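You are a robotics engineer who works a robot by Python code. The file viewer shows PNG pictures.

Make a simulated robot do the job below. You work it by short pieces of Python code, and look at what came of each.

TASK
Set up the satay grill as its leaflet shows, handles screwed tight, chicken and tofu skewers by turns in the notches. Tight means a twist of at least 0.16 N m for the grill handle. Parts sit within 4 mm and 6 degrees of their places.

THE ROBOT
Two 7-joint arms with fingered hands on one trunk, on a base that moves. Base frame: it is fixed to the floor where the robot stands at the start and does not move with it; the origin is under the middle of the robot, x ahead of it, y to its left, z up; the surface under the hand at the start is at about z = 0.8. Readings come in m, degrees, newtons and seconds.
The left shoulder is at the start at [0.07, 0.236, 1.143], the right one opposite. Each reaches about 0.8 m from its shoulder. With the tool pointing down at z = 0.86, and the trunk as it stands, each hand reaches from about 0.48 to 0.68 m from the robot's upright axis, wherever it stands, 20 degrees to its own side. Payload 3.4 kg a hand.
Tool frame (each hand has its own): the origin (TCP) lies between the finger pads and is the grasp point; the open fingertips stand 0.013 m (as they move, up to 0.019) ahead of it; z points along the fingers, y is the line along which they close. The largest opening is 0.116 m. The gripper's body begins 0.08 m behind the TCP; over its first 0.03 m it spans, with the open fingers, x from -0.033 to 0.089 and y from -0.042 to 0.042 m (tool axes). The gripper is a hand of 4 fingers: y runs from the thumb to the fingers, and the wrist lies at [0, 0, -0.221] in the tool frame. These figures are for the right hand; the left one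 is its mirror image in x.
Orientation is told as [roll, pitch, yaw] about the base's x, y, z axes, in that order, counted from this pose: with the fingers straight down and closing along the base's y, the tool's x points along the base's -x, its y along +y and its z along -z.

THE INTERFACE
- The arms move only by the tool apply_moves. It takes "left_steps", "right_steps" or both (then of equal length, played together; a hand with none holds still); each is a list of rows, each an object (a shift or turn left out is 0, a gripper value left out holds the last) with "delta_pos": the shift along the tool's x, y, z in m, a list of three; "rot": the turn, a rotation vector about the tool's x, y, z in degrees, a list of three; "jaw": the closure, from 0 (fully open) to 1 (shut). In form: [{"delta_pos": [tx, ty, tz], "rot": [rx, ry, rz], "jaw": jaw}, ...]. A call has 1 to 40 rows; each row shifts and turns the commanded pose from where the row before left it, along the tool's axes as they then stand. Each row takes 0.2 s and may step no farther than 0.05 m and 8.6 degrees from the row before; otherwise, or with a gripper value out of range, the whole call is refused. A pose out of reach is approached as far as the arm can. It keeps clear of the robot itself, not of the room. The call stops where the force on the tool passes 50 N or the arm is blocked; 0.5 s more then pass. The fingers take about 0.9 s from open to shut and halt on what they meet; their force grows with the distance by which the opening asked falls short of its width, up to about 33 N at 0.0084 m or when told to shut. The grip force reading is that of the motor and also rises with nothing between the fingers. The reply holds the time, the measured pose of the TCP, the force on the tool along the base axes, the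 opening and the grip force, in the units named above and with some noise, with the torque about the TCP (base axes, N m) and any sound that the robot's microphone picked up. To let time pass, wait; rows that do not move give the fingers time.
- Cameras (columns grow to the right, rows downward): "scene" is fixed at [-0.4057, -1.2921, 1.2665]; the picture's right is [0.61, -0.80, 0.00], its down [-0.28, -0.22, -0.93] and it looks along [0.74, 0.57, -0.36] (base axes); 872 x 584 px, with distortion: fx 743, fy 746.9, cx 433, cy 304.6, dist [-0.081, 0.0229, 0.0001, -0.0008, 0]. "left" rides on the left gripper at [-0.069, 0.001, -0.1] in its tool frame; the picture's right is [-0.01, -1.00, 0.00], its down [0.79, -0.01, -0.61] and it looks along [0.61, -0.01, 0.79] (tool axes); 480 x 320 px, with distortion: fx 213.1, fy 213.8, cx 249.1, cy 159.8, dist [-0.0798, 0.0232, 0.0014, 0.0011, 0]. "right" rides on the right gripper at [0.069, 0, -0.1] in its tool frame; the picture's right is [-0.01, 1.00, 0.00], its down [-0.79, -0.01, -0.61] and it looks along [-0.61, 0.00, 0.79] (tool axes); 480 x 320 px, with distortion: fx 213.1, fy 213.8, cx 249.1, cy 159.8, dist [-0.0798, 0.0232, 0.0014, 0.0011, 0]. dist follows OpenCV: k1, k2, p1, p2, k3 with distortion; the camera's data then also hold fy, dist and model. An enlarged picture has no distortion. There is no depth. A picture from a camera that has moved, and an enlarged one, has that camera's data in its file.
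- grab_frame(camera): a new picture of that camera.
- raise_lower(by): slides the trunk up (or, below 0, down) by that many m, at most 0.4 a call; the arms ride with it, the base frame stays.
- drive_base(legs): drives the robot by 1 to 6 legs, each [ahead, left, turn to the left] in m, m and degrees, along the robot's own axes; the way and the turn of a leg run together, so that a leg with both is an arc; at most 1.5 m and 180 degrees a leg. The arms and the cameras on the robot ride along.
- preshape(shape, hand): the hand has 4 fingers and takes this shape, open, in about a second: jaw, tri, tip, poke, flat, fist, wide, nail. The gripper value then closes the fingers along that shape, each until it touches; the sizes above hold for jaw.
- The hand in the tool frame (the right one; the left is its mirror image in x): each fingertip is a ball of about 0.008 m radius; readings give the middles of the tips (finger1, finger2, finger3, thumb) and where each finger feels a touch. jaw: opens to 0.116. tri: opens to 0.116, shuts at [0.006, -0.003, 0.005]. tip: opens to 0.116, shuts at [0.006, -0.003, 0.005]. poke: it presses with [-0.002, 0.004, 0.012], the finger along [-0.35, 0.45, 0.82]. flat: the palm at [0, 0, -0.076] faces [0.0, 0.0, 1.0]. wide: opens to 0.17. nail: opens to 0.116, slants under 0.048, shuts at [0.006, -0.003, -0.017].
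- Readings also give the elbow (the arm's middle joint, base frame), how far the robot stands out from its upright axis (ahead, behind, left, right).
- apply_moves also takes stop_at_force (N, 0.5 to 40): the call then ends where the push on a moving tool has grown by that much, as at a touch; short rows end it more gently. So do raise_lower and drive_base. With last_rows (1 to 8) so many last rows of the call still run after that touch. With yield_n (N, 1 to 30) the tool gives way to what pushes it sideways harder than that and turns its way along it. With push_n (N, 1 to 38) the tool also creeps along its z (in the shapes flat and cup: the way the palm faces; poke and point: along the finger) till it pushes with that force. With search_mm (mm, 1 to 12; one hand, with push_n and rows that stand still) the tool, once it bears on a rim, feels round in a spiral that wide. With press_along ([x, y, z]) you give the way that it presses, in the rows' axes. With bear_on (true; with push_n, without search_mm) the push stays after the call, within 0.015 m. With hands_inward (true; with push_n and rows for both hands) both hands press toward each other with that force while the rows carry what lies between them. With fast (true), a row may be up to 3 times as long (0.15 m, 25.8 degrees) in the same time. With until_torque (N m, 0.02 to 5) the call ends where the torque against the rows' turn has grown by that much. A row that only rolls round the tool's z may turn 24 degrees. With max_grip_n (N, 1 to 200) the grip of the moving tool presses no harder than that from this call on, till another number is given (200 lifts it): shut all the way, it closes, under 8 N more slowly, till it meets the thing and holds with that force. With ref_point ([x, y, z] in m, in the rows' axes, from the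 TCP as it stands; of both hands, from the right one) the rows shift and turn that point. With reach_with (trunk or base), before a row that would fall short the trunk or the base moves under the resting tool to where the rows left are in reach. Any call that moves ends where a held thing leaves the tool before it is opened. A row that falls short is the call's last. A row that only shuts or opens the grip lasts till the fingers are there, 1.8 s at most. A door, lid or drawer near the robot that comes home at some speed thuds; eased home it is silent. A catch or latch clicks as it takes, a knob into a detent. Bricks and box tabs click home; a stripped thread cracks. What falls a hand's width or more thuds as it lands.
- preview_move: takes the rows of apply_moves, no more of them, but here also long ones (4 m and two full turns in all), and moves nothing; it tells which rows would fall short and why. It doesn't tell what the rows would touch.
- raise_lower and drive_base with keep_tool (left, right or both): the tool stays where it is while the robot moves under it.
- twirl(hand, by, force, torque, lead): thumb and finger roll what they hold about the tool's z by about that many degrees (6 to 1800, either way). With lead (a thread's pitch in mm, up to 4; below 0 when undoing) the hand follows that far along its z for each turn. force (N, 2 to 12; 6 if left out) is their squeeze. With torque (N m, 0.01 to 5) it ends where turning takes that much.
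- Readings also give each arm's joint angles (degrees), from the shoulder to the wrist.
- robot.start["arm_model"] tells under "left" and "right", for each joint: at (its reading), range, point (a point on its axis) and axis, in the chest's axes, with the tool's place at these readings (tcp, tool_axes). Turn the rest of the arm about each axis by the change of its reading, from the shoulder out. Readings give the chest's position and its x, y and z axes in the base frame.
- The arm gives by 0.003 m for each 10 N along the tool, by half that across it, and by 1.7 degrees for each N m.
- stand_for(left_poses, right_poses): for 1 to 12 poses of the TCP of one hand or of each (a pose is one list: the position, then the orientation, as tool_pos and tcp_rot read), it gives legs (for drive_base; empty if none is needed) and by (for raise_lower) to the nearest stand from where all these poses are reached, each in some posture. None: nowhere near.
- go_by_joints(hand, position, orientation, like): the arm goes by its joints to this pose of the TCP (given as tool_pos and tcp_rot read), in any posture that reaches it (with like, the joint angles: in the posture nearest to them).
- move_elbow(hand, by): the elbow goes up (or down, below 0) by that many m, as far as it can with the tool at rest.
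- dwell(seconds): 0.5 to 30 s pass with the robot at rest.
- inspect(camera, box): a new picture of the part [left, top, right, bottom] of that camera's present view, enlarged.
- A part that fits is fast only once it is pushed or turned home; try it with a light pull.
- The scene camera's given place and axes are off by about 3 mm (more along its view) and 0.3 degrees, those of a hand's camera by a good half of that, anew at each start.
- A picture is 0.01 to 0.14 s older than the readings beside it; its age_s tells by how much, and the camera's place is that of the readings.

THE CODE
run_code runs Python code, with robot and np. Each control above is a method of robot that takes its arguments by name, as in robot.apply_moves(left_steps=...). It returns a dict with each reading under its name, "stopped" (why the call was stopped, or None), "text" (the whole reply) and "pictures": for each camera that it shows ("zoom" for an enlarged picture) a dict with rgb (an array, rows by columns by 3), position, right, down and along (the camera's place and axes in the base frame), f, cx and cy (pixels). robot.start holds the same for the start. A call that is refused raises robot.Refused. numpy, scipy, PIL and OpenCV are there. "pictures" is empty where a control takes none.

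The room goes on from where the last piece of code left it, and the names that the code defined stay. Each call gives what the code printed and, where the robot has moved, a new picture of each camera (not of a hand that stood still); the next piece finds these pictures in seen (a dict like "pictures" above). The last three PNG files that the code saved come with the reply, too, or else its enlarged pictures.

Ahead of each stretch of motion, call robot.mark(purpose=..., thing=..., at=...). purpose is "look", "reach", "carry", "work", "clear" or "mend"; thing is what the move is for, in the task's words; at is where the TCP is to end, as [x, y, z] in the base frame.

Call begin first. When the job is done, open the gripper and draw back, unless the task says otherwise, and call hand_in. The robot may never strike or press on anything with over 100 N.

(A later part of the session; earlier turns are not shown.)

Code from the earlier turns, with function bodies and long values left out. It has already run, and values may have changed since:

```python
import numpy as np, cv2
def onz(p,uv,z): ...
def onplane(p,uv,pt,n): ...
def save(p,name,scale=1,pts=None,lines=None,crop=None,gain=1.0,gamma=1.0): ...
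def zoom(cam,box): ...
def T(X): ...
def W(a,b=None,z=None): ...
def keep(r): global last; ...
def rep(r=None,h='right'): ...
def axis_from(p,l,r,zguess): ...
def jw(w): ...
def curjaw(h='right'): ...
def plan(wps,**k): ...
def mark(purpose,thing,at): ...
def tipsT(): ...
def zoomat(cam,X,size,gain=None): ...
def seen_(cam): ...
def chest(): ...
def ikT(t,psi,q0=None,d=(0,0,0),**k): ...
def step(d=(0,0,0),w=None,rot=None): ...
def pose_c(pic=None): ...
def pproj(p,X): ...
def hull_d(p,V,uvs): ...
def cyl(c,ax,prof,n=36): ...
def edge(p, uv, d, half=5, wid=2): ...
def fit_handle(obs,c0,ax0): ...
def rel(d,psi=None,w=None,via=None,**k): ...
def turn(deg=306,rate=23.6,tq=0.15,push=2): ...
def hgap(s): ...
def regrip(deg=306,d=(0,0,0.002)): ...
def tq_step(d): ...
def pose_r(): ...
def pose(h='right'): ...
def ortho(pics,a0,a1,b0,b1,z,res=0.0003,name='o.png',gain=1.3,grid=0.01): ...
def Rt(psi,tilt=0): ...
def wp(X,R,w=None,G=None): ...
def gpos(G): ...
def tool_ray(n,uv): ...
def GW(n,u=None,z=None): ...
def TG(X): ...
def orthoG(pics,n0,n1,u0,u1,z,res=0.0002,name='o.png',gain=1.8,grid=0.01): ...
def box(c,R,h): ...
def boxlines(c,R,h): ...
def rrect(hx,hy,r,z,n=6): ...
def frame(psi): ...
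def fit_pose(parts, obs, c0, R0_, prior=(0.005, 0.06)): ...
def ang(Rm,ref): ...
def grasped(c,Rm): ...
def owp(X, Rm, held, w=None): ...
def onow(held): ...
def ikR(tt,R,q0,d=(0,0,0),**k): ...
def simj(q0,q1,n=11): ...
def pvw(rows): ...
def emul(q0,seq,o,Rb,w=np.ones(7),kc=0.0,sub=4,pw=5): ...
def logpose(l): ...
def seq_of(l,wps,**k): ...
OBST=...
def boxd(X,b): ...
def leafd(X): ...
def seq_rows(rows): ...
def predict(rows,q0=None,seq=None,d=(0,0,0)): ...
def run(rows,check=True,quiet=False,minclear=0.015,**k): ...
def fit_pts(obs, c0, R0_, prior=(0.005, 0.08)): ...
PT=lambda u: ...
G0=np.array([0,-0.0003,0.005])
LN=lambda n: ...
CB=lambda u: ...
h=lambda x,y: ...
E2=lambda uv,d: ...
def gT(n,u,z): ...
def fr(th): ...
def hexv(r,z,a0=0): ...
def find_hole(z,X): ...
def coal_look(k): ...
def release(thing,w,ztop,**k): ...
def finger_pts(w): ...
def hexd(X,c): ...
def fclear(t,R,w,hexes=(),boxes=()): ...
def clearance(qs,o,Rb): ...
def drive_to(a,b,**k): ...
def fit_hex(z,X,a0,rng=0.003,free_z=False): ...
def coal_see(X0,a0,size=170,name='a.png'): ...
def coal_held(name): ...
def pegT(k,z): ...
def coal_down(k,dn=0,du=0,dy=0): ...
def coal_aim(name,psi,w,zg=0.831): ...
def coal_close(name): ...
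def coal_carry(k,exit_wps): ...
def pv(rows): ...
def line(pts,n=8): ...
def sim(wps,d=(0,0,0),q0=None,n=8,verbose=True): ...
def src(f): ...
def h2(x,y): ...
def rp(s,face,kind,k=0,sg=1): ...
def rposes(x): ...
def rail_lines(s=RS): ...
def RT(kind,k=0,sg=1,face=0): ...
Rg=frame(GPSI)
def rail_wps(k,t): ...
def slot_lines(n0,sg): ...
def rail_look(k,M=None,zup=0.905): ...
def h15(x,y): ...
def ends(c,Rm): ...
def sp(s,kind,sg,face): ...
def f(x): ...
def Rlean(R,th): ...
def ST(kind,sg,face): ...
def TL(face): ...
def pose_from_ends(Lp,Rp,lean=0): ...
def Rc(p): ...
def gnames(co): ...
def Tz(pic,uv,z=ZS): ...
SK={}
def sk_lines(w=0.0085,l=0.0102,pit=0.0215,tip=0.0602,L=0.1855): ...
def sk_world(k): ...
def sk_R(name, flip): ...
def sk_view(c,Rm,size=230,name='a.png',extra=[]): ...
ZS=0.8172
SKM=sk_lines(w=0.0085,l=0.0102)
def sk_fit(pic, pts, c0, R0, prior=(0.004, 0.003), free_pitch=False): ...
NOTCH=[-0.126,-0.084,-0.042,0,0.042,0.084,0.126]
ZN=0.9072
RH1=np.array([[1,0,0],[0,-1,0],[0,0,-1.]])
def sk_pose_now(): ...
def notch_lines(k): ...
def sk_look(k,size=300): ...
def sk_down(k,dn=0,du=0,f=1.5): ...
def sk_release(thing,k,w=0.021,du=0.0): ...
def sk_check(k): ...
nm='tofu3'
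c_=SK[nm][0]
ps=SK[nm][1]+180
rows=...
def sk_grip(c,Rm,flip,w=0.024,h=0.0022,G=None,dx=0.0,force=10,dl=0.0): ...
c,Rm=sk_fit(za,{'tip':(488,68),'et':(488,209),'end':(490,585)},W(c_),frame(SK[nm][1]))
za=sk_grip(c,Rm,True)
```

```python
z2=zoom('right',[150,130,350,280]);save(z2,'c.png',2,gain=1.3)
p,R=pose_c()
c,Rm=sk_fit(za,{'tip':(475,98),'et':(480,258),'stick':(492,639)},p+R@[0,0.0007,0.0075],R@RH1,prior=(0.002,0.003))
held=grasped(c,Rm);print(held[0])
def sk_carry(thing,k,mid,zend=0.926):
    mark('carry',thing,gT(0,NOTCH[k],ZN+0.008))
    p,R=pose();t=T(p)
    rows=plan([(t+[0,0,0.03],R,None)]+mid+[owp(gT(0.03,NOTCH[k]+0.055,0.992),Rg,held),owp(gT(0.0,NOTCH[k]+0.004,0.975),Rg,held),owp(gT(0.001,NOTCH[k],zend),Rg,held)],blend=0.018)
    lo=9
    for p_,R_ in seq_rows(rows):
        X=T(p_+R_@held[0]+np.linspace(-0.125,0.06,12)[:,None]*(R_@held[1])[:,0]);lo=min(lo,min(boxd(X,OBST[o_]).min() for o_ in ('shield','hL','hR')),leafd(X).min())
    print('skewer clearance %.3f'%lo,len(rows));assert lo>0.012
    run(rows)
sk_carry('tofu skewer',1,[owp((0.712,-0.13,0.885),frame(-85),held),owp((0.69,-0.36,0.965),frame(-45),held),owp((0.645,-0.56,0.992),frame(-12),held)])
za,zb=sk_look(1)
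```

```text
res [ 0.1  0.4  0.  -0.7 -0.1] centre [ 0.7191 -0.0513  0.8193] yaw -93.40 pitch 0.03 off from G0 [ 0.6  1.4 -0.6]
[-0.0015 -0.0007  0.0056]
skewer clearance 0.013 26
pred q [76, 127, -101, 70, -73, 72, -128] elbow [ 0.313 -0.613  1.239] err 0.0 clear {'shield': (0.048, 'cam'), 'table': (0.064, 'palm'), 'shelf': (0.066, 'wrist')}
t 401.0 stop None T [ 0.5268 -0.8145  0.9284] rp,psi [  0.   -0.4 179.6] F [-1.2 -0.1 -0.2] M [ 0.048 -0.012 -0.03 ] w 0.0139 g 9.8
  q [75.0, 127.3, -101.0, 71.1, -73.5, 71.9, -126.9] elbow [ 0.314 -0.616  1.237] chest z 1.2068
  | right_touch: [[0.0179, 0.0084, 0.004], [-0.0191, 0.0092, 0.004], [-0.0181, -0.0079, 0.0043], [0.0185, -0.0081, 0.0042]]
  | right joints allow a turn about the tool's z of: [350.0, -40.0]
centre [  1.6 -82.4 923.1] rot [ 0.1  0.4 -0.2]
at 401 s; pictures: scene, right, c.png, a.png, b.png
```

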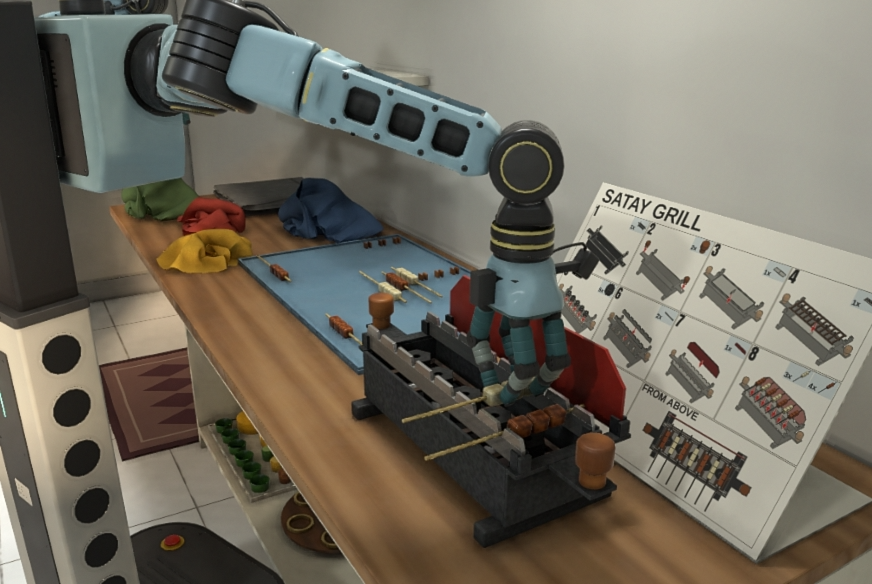

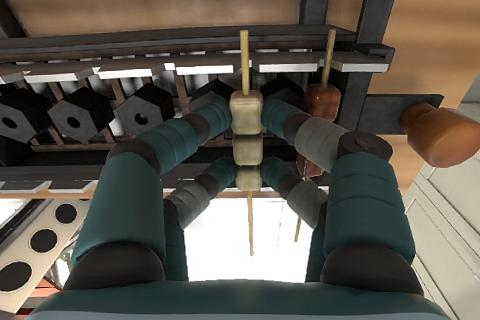

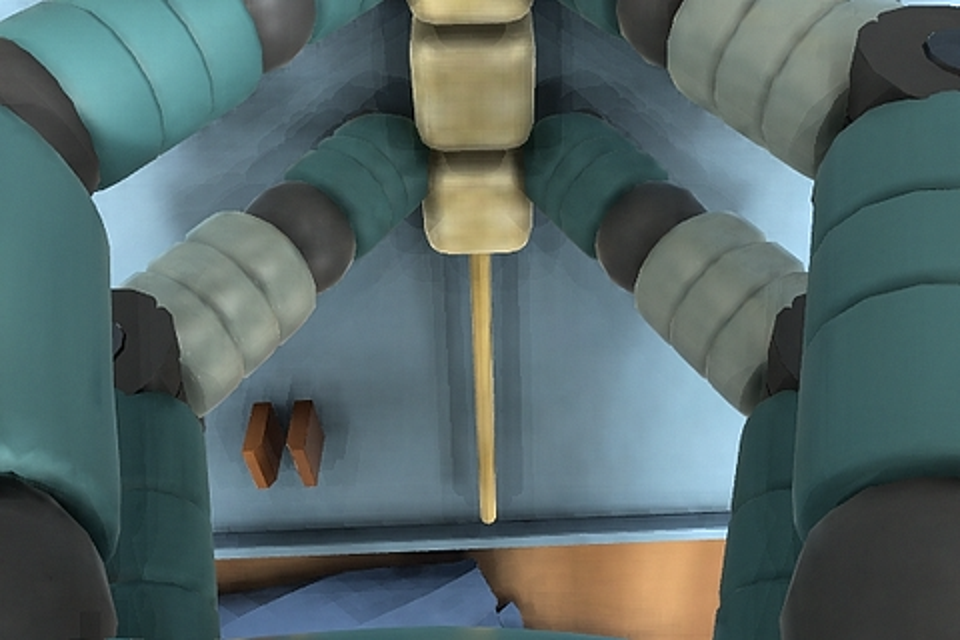

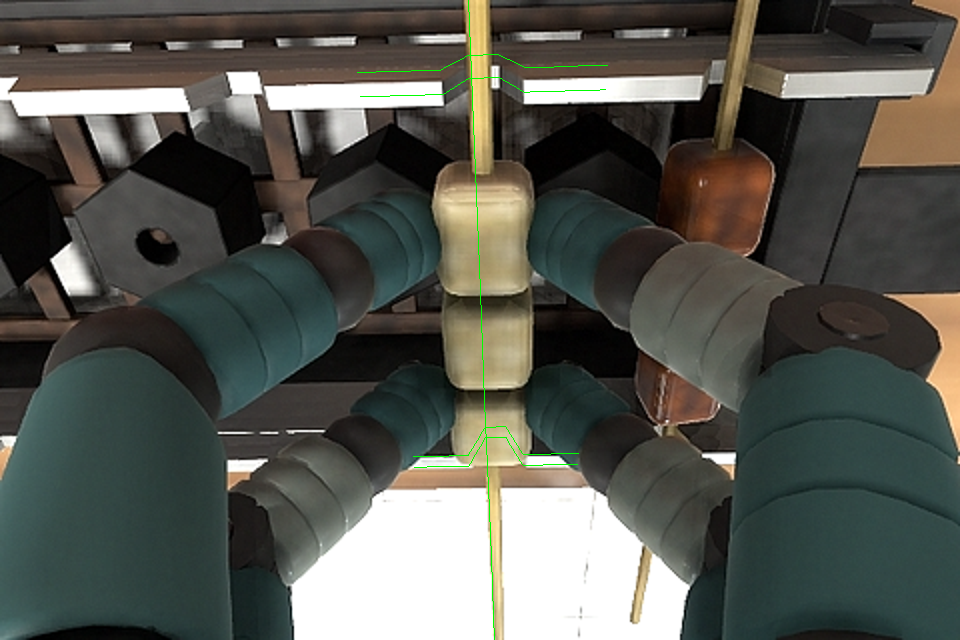

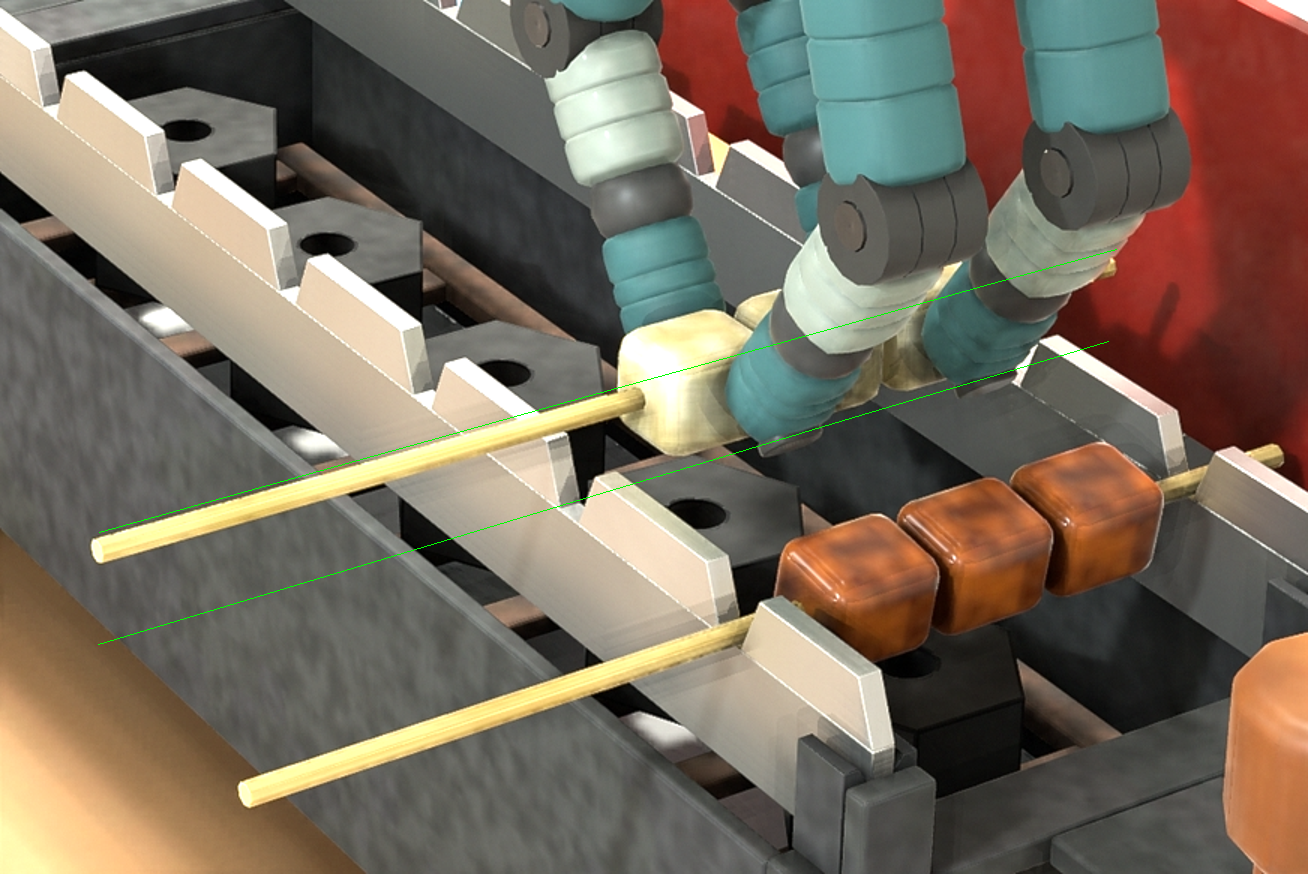

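```python
def sk_scene(zb,pts,u):
    out=[]
    for key,uv in pts.items():
        X=TG(onplane(zb,h15(*uv),GW(0,u,0),W(gT(0,1,0)-gT(0,0,0))));x0={'end':-0.1253,'tip':0.0602,'eh':-0.032}[key]
        out.append([X[0]-x0,X[2]]);print(key,'n0 %.1f z %.1f'%((X[0]-x0)*1000,X[2]*1000))
    return np.mean(out,0)
print('rail inner top edge',(TG(onz(za,h2(560,103),0.9154))*1000).round(1),'notch',(TG(onz(za,h2(483,105),0.9154))*1000).round(1),'front rail',(TG(onz(za,h2(560,470),0.9154))*1000).round(1))
print('et',(TG(onz(za,h2(483,174),0.9225))*1000).round(1),'stick',(TG(onz(za,h2(478,0),0.921))*1000).round(1),(TG(onz(za,h2(499,639),0.921))*1000).round(1))
nz=sk_scene(zb,{'end':(97,550),'eh':(637,398),'tip':(1112,267)},-0.0832)
```

```text
rail inner top edge [ 39.6 -96.6 915.4] notch [ 39.6 -83.9 915.4] front rail [-47.  -99.7 915.4]
et [ 30.7 -83.7 922.5] stick [ 55.5 -83.9 921. ] [-114.5  -83.2  921. ]
end n0 0.4 z 922.1
eh n0 0.1 z 921.3
tip n0 0.3 z 920.1
at 401 s; pictures: none, as the robot has not moved
```

```python
def sk_set(n,u,z):
    global held
    p,R=pose();held=(R.T@(GW(n/1000,u/1000,z/1000)-p),held[1])
def sk_down(k,dn=0,du=0,f=1.5,zend=0.9060):
    tg=lambda z:gT(dn,NOTCH[k]+du,z);z0=onow(held)[0][2]
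    rows=plan([owp(tg(min(0.917,z0-0.003)),Rg,held),owp(tg(zend),Rg,held)],v=0.004,acc=0.003,vend=0.001,blend=0.002)
    run(rows,check=False,stop_at_force=f,quiet=True)
sk_set(0.4,-83.6,921.0)
sk_down(1,du=0.0003)
za,zb=sk_look(1)
```

```text
centre [ -0.9 -84.7 907.1] rot [ 0.3 -0.2 -0.2]
at 403 s; pictures: scene, right, a.png, b.png
```

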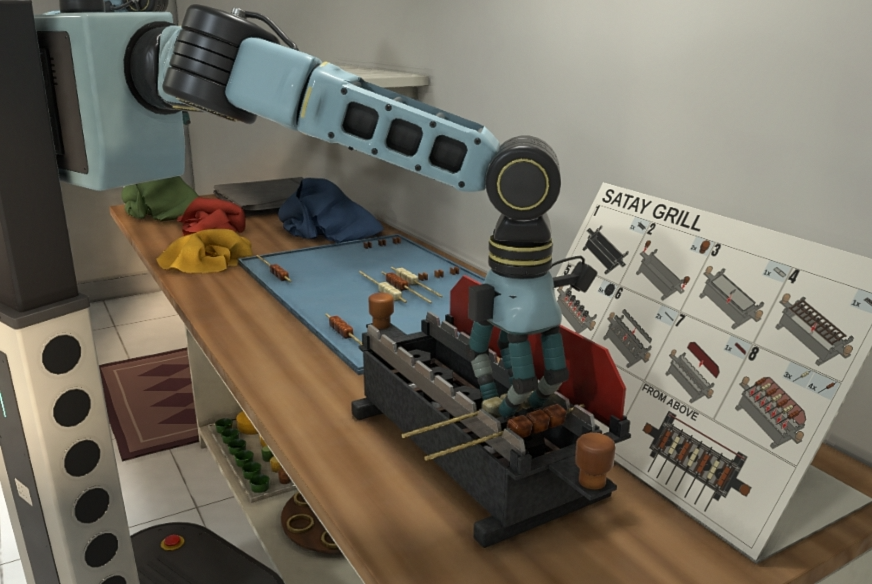

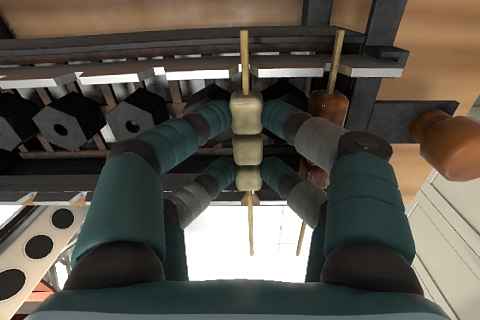

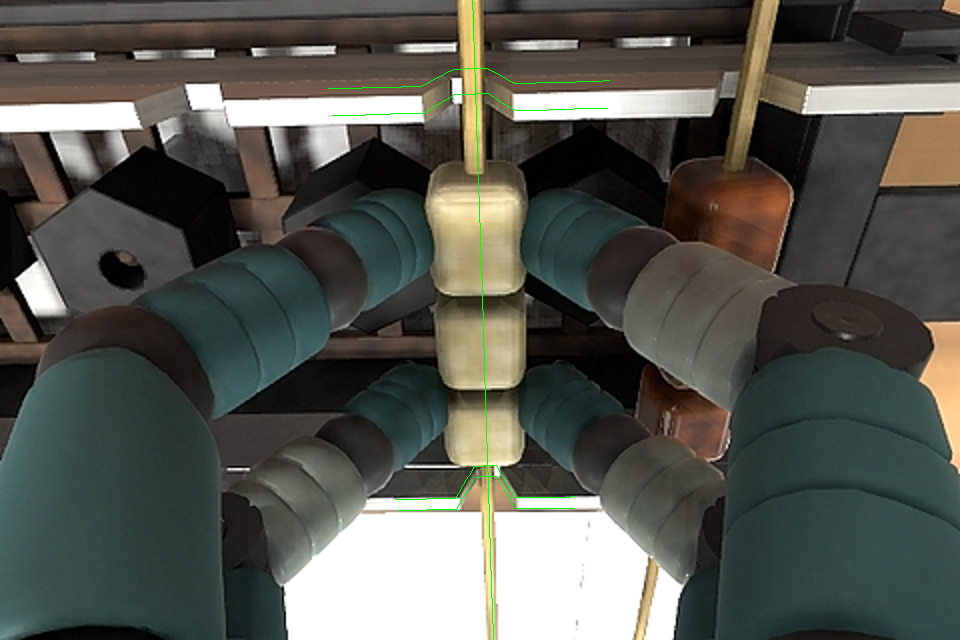

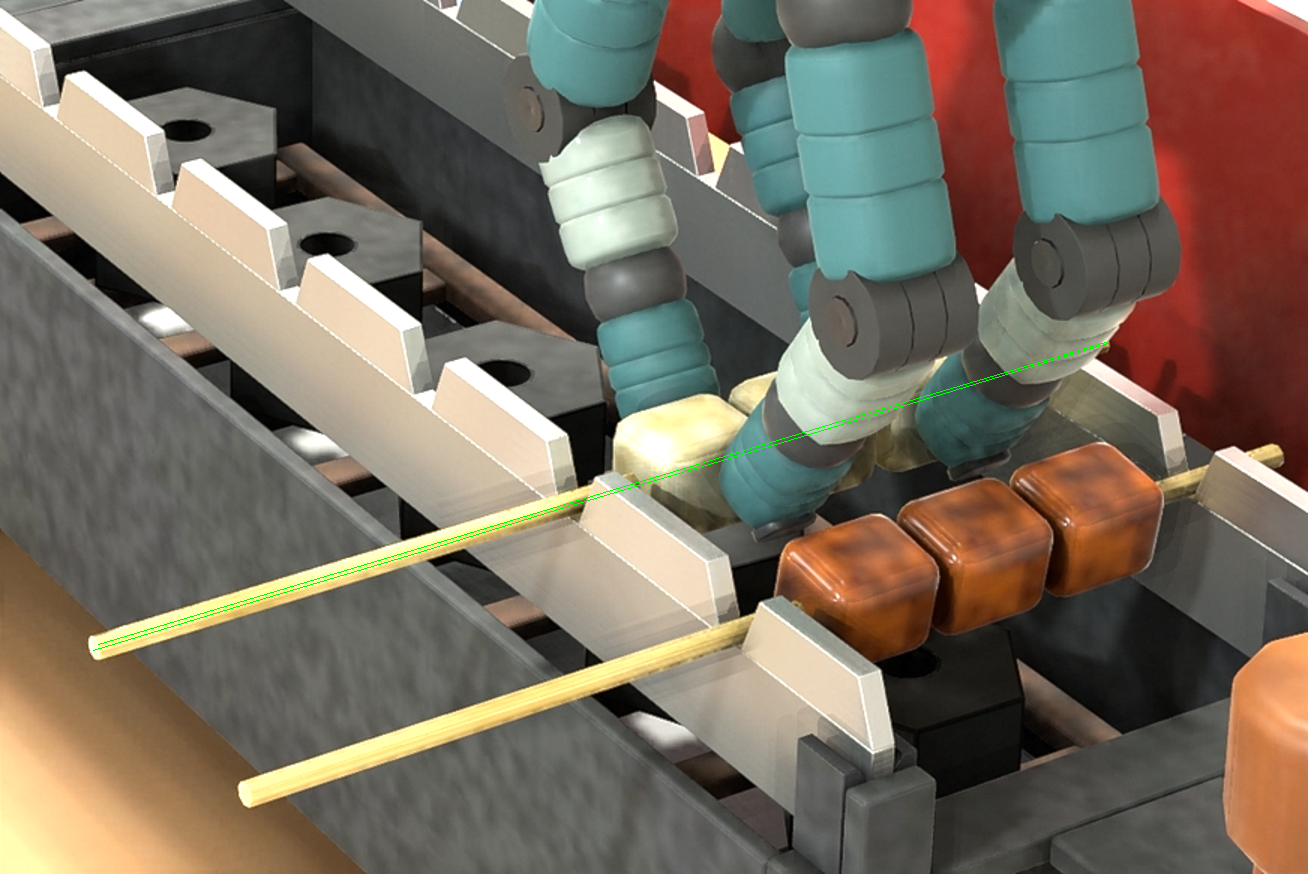

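```python
sk_release('tofu skewer',1,w=0.020)
def sk_check(k):
    c=GW(0,NOTCH[k],ZN);za=zoomat('right',c,300);zb=zoomat('scene',GW(-0.03,NOTCH[k]-0.015,0.91),200)
    L=[GW(0,NOTCH[j],ZN)+X@Rg.T for X in SKM for j in range(max(0,k-1),k+1)];save(za,'a.png',2,gain=1.4);save(zb,'b.png',1.5,lines=L,gain=1.2);return za,zb
za,zb=sk_check(1)
```

```text
at 405 s; pictures: scene, right, a.png, b.png
```

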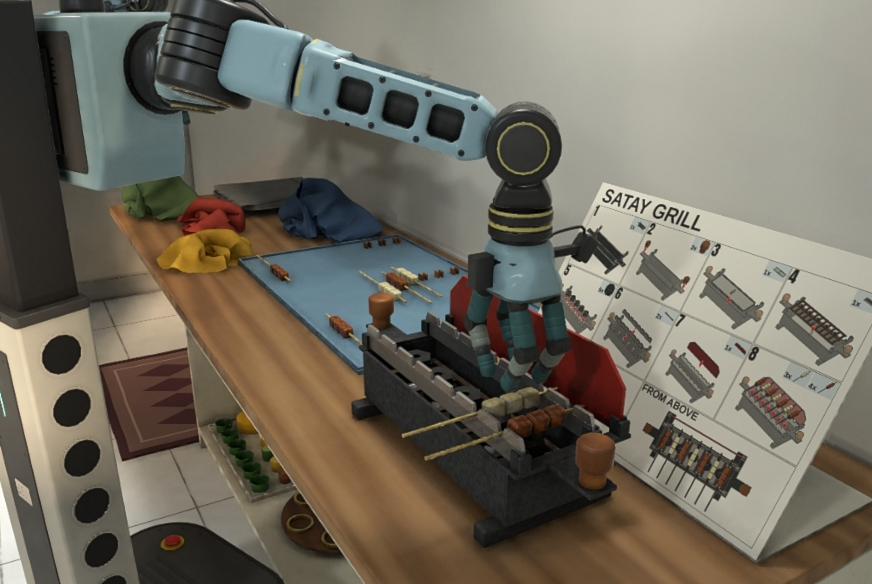

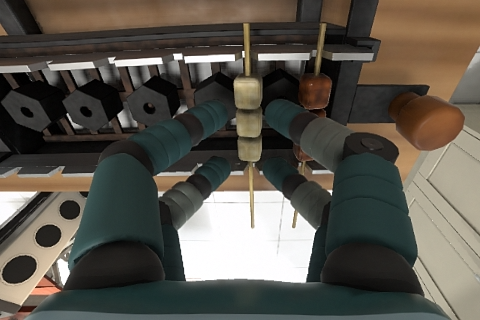

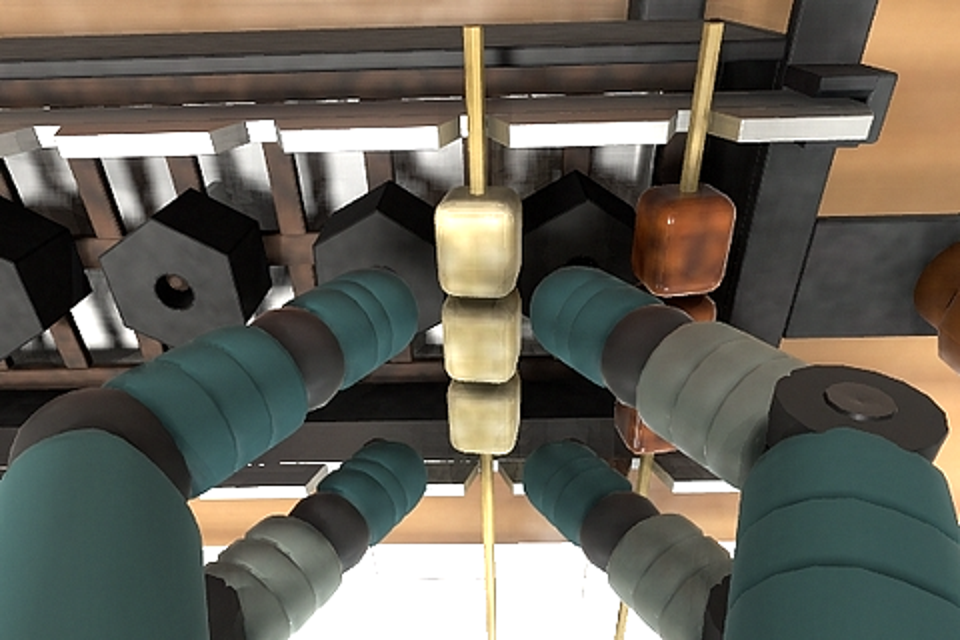

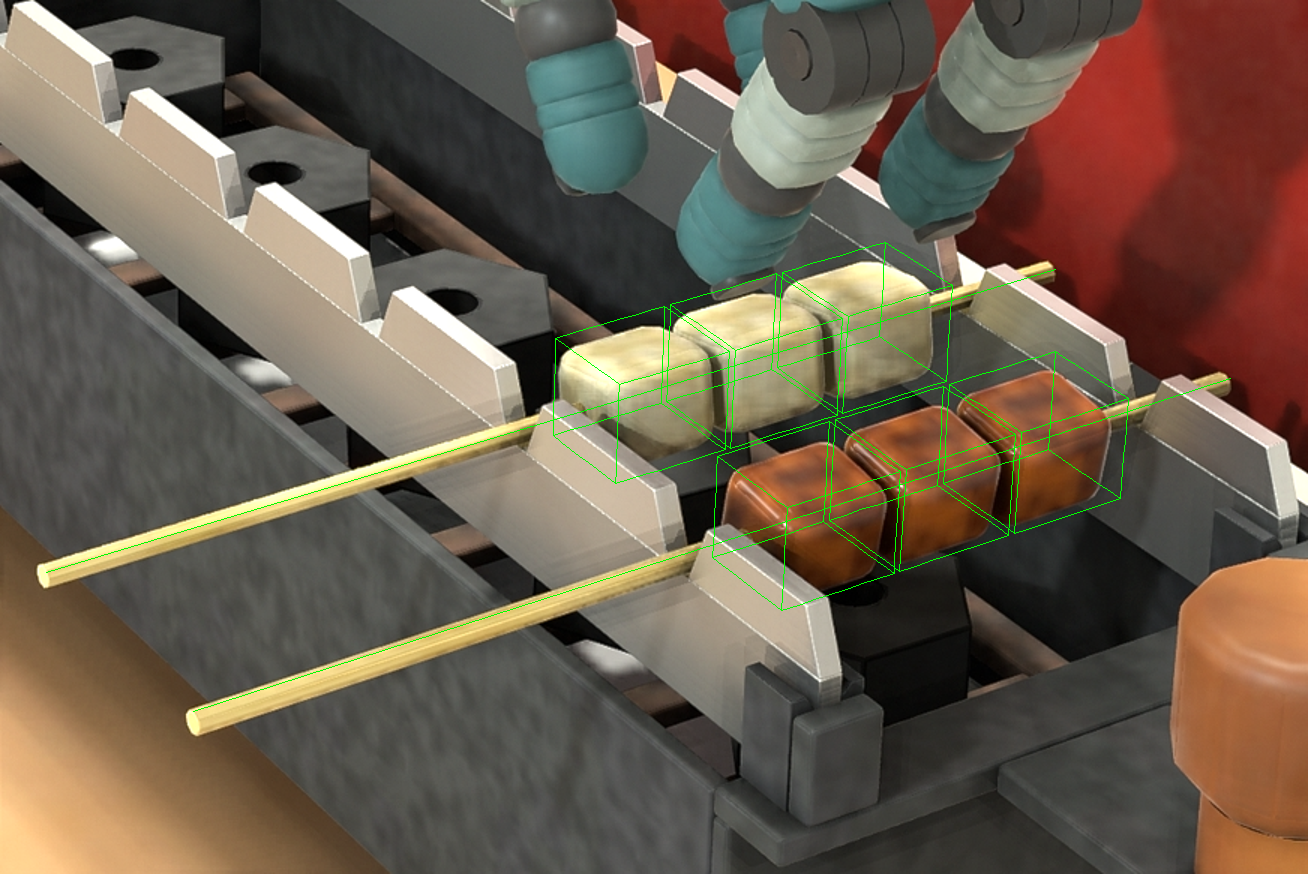

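```python
nm='chicken2';c_=SK[nm][0];ps=SK[nm][1]+180
mark('reach','chicken skewer',(c_[0],c_[1],0.824))
rows=plan([((0.53,-0.785,0.99),177,0.023),((0.63,-0.53,0.998),145,0.026),((0.615,-0.25,0.925),110,0.026),wp((c_[0]+0.004,c_[1]-0.008,0.868),ps,0.026,G0),wp((c_[0],c_[1],0.845),ps,0.026,G0)],blend=0.025)
run(rows)
za=zoom('right',[60,0,435,250]);save(za,'a.png',2,lines=sk_world(nm),gain=1.3)
```

```text
pred q [53, 24, -79, 110, -123, 96, 101] elbow [ 0.58  -0.345  1.059] err 0.0 clear {'shelf': (0.056, 'wrist'), 'shield': (0.072, 'cam'), 'table': (0.078, 'palm')}
t 410.9 stop None T [ 0.5353 -0.0461  0.8469] rp,psi [-0.1  0.3 91.7] F [-0.6 -0.  -0.6] M [-0.024 -0.021  0.   ] w 0.0274 g 0.0
  q [51.6, 24.4, -77.8, 110.8, -124.4, 97.3, 101.1] elbow [ 0.579 -0.347  1.05 ] chest z 1.2053
  | right joints allow a turn about the tool's z of: [90.0, -280.0]
at 411 s; pictures: scene, right, a.png
```

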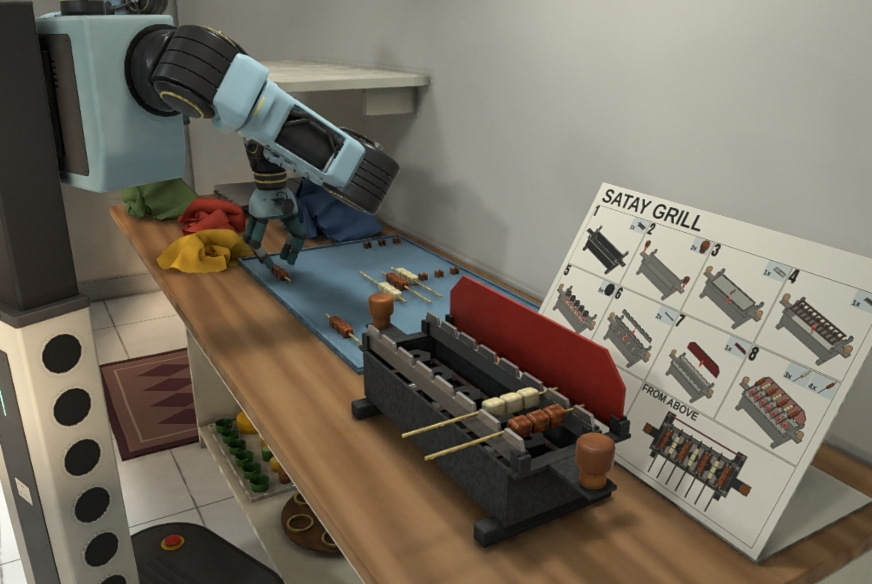

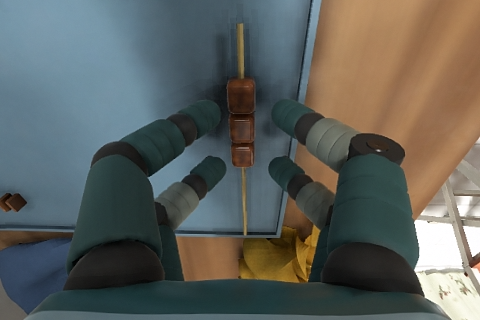

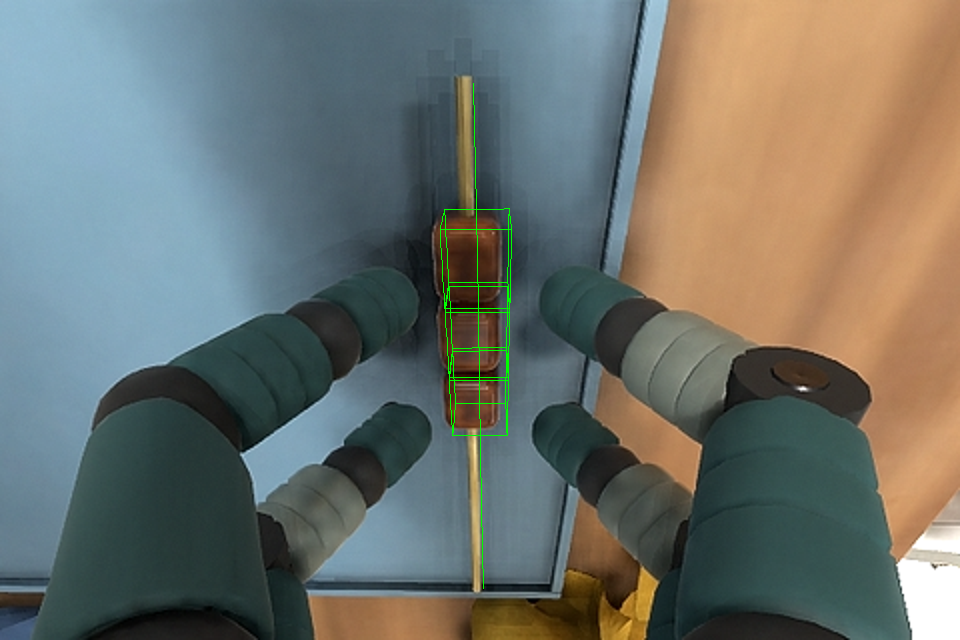

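```python
c,Rm=sk_fit(za,{'tip':(464,76),'et':(466,217),'end':(477,591)},W(c_),frame(SK[nm][1]))
za=sk_grip(c,Rm,True,w=0.0245,force=8)
z2=zoom('right',[150,130,350,280]);save(z2,'c.png',2,gain=1.3)
```

```text
res [-0.3  0.6  0.5 -1.  -0.1  0.4] centre [ 0.5401 -0.0457  0.8185] yaw -88.58 pitch 0.03 off from G0 [  4.5  -0.1 -24.4]
at [-0.0001 -0.0002  0.0007] 
t 413.6 stop None T [ 0.5398 -0.0472  0.8249] rp,psi [ 0.2 -0.1 91.6] F [-0.8  0.4  0.6] M [-0.029 -0.034  0.03 ] w 0.0134 g 7.1
  q [50.0, 25.0, -79.0, 108.2, -126.3, 93.6, 99.2] elbow [ 0.573 -0.352  1.041] chest z 1.2053
  | right_touch: [[0.0191, 0.0089, 0.0046], [-0.0186, 0.0078, 0.0031], [-0.0188, -0.0084, 0.0041], [0.0186, -0.0076, 0.0039]]
  | right joints allow a turn about the tool's z of: [100.0, -280.0]
at 414 s; pictures: scene, right, b.png, a.png, c.png
```

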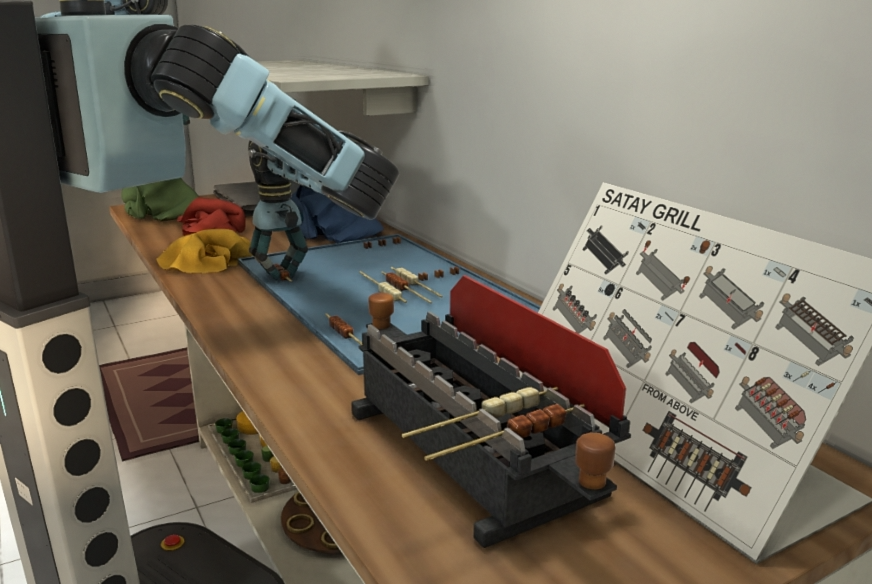

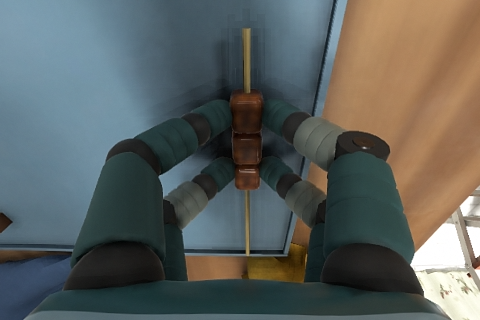

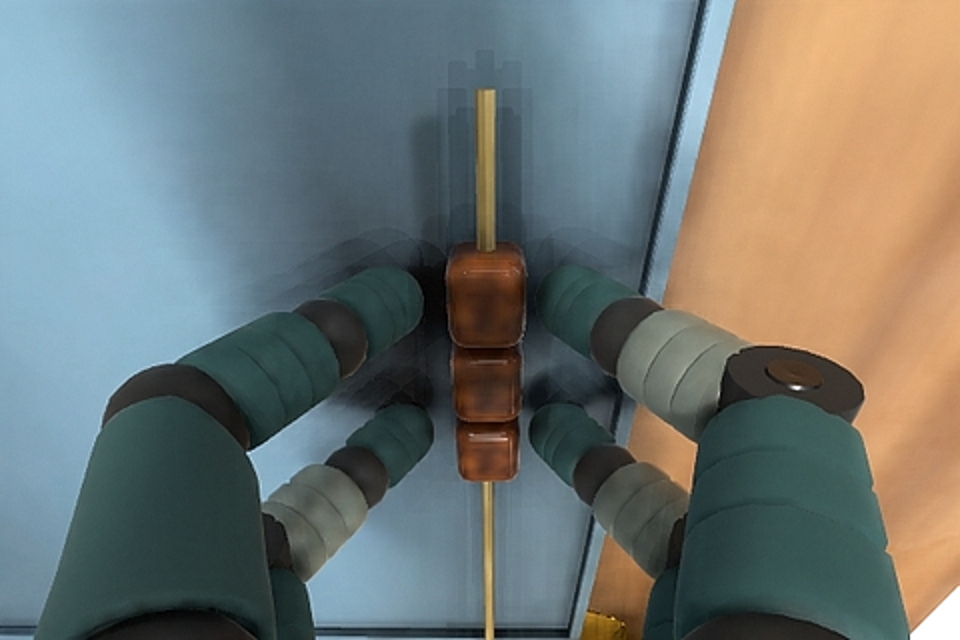

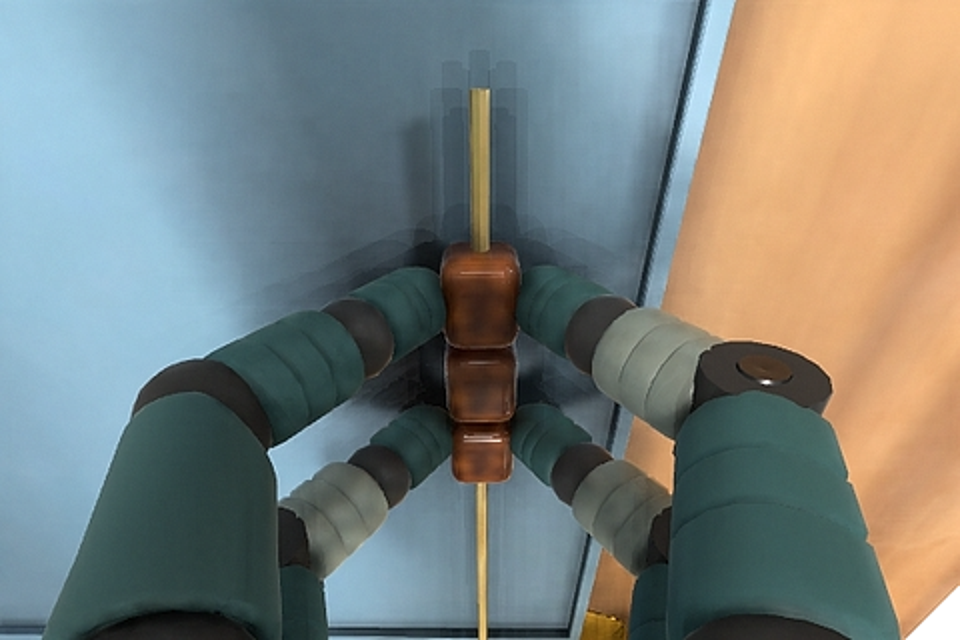

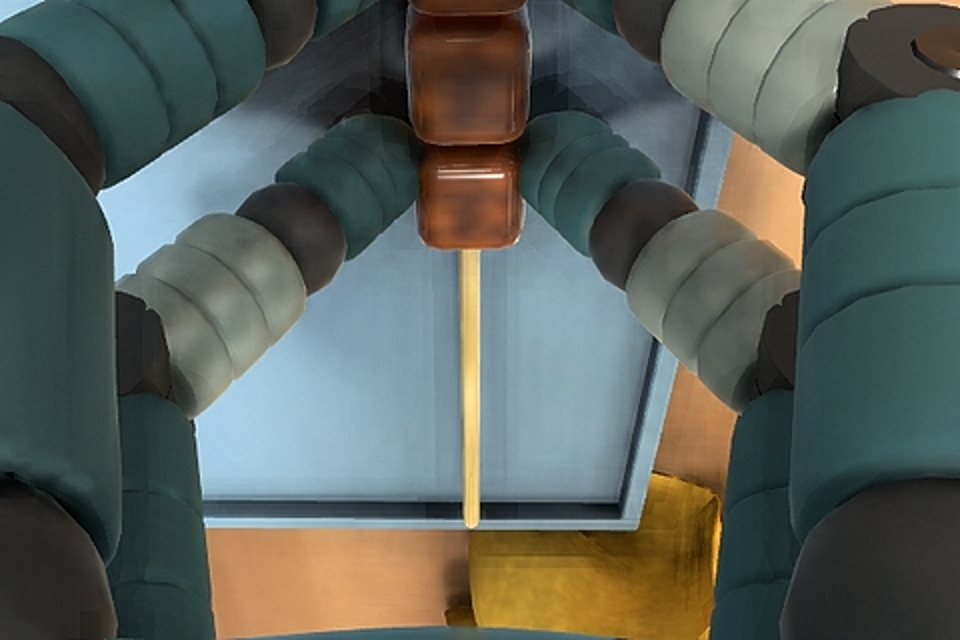

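```python
def re_uv(src_,uv,dst):
    X=onz(src_,h2(*uv),0.81);u=pproj(dst,X[None])[0];return (u[0]*2+.5,u[1]*2+.5)
p,R=pose_c()
c,Rm=sk_fit(za,{'tip':(480,89),'et':(480,251),'end':re_uv(z2,(472,527),za)},p+R@[0,0.0007,0.0075],R@RH1,prior=(0.002,0.003))
held=grasped(c,Rm);print(held[0]);held[0][2]=0.0075
sk_carry('chicken skewer',2,[owp((0.575,-0.125,0.885),frame(-80),held),owp((0.63,-0.33,0.96),frame(-50),held),owp((0.625,-0.53,0.992),frame(-15),held)])
za,zb=sk_look(2)
```

```text
res [-0.2  0.4  0.4 -0.6  0.  -0. ] centre [ 0.5409 -0.0449  0.8202] yaw -88.90 pitch -0.20 off from G0 [ 1.   0.2 -1. ]
[-0.0002 -0.0013  0.006 ]
skewer clearance 0.014 25
pred q [74, 133, -99, 84, -76, 71, -121] elbow [ 0.285 -0.607  1.249] err 0.0 clear {'shield': (0.049, 'cam'), 'table': (0.063, 'palm'), 'shelf': (0.063, 'wrist')}
t 419.7 stop None T [ 0.5209 -0.7745  0.9321] rp,psi [   0.1    0.2 -179. ] F [0.4 1.3 0.3] M [-0.052 -0.032 -0.02 ] w 0.0137 g 8.2
  q [73.5, 134.1, -99.3, 85.5, -76.1, 70.0, -120.4] elbow [ 0.282 -0.611  1.25 ] chest z 1.2064
  | right_touch: [[0.019, 0.0087, 0.0049], [-0.0174, 0.0083, 0.0043], [-0.0187, -0.0084, 0.004], [0.0188, -0.0081, 0.0044]]
  | right joints allow a turn about the tool's z of: [360.0, -50.0]
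centre [ -1.3 -41.7 925.8] rot [-0.  -0.2 -0.1]
at 420 s; pictures: scene, right, a.png, b.png
```

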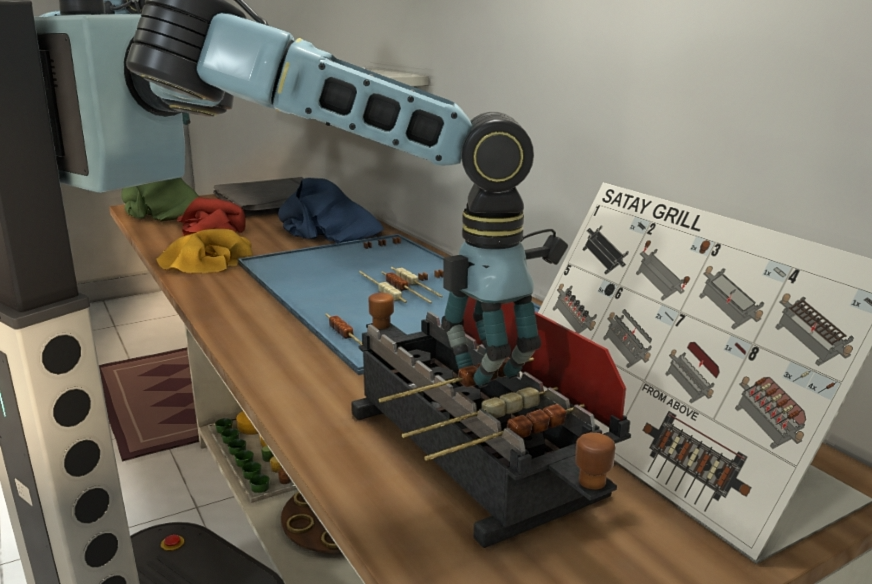

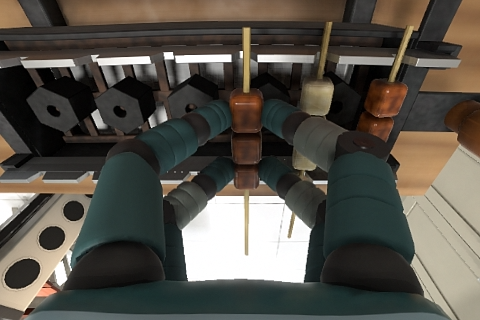

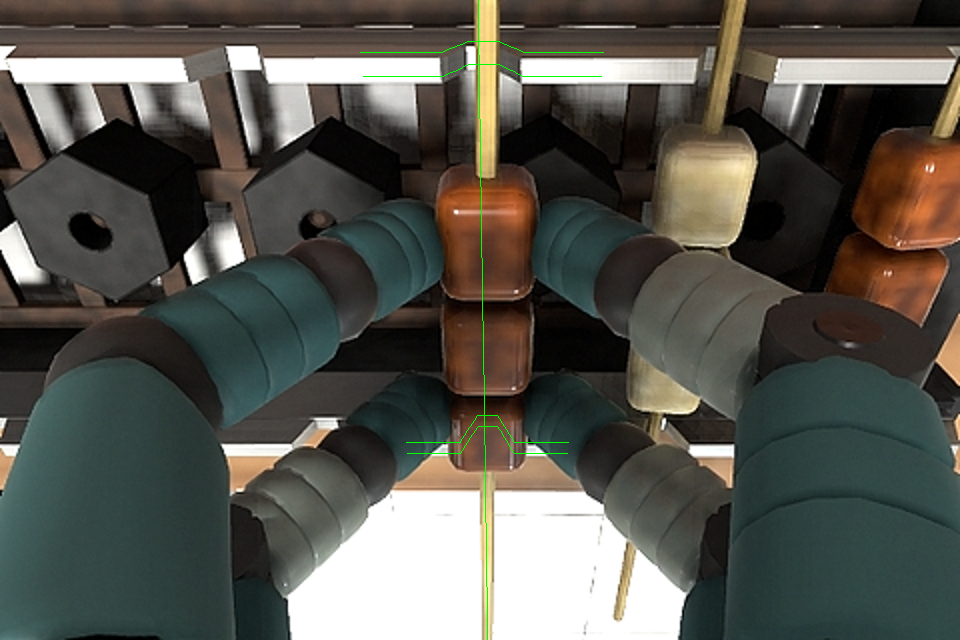

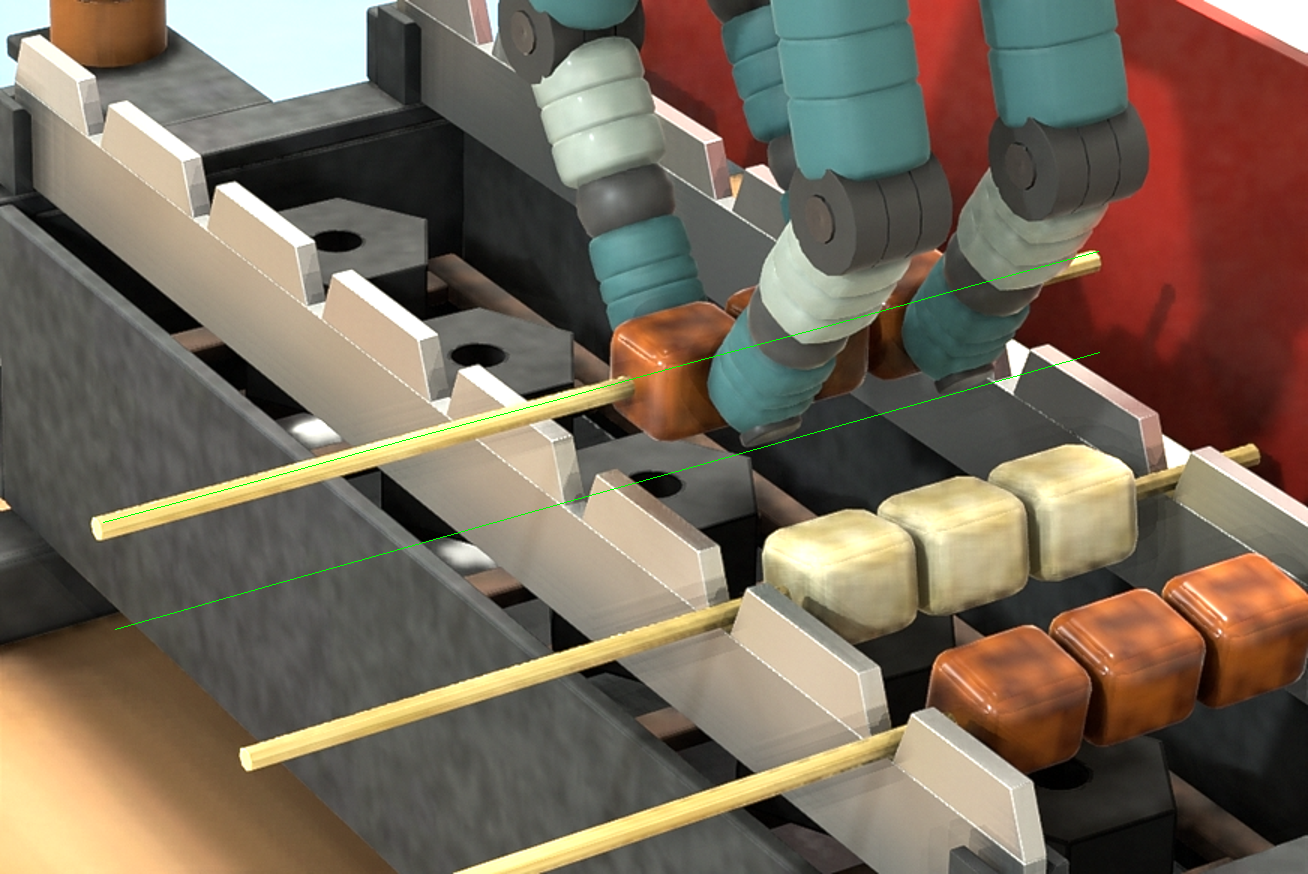

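```python
nz=sk_scene(zb,{'end':(98,529),'eh':(627,389),'tip':(1097,262)},-0.0422)
print('rail',(TG(onz(za,h2(560,84),0.9154))*1000).round(1),'et',(TG(onz(za,h2(487,178),nz[1]+0.0017))*1000).round(1))
sk_set(nz[0]*1000,-42.3,nz[1]*1000)
sk_down(2,dn=-0.0002,du=0.0004)
za,zb=sk_look(2)
```

```text
end n0 -2.5 z 925.0
eh n0 -2.7 z 924.5
tip n0 -1.9 z 924.5
rail [ 40.3 -55.1 915.4] et [ 28.1 -42.7 926.3]
t 422.0 stop stopped in row 7 (right hand): the force on the tool changed by as much as was asked; the commanded pose now lies on the row's line, as far along as the tool got T [ 0.5257 -0.7736  0.914 ] rp,psi [   0.1    0.1 -179. ] F [-0.2 -0.4  0.7] M [-0.011  0.028  0.01 ] w 0.0133 g 8.0
  q [74.2, 132.3, -102.1, 84.7, -76.2, 67.5, -119.9] elbow [ 0.293 -0.613  1.25 ] chest z 1.2063
  | right_touch: [[0.0196, 0.0085, 0.0035], [-0.0189, 0.008, 0.0037], [-0.0187, -0.01, 0.0036], [0.019, -0.009, 0.0047]]
  | right joints allow a turn about the tool's z of: [360.0, -50.0]
  | stopped in row 7 (right hand): the force on the tool changed by as much as was asked; the commanded pose now lies on the row's line, as far along as the tool got
centre [  2.2 -41.2 905.5] rot [-0.  -0.1 -0.2]
at 422 s; pictures: scene, right, a.png, b.png
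```

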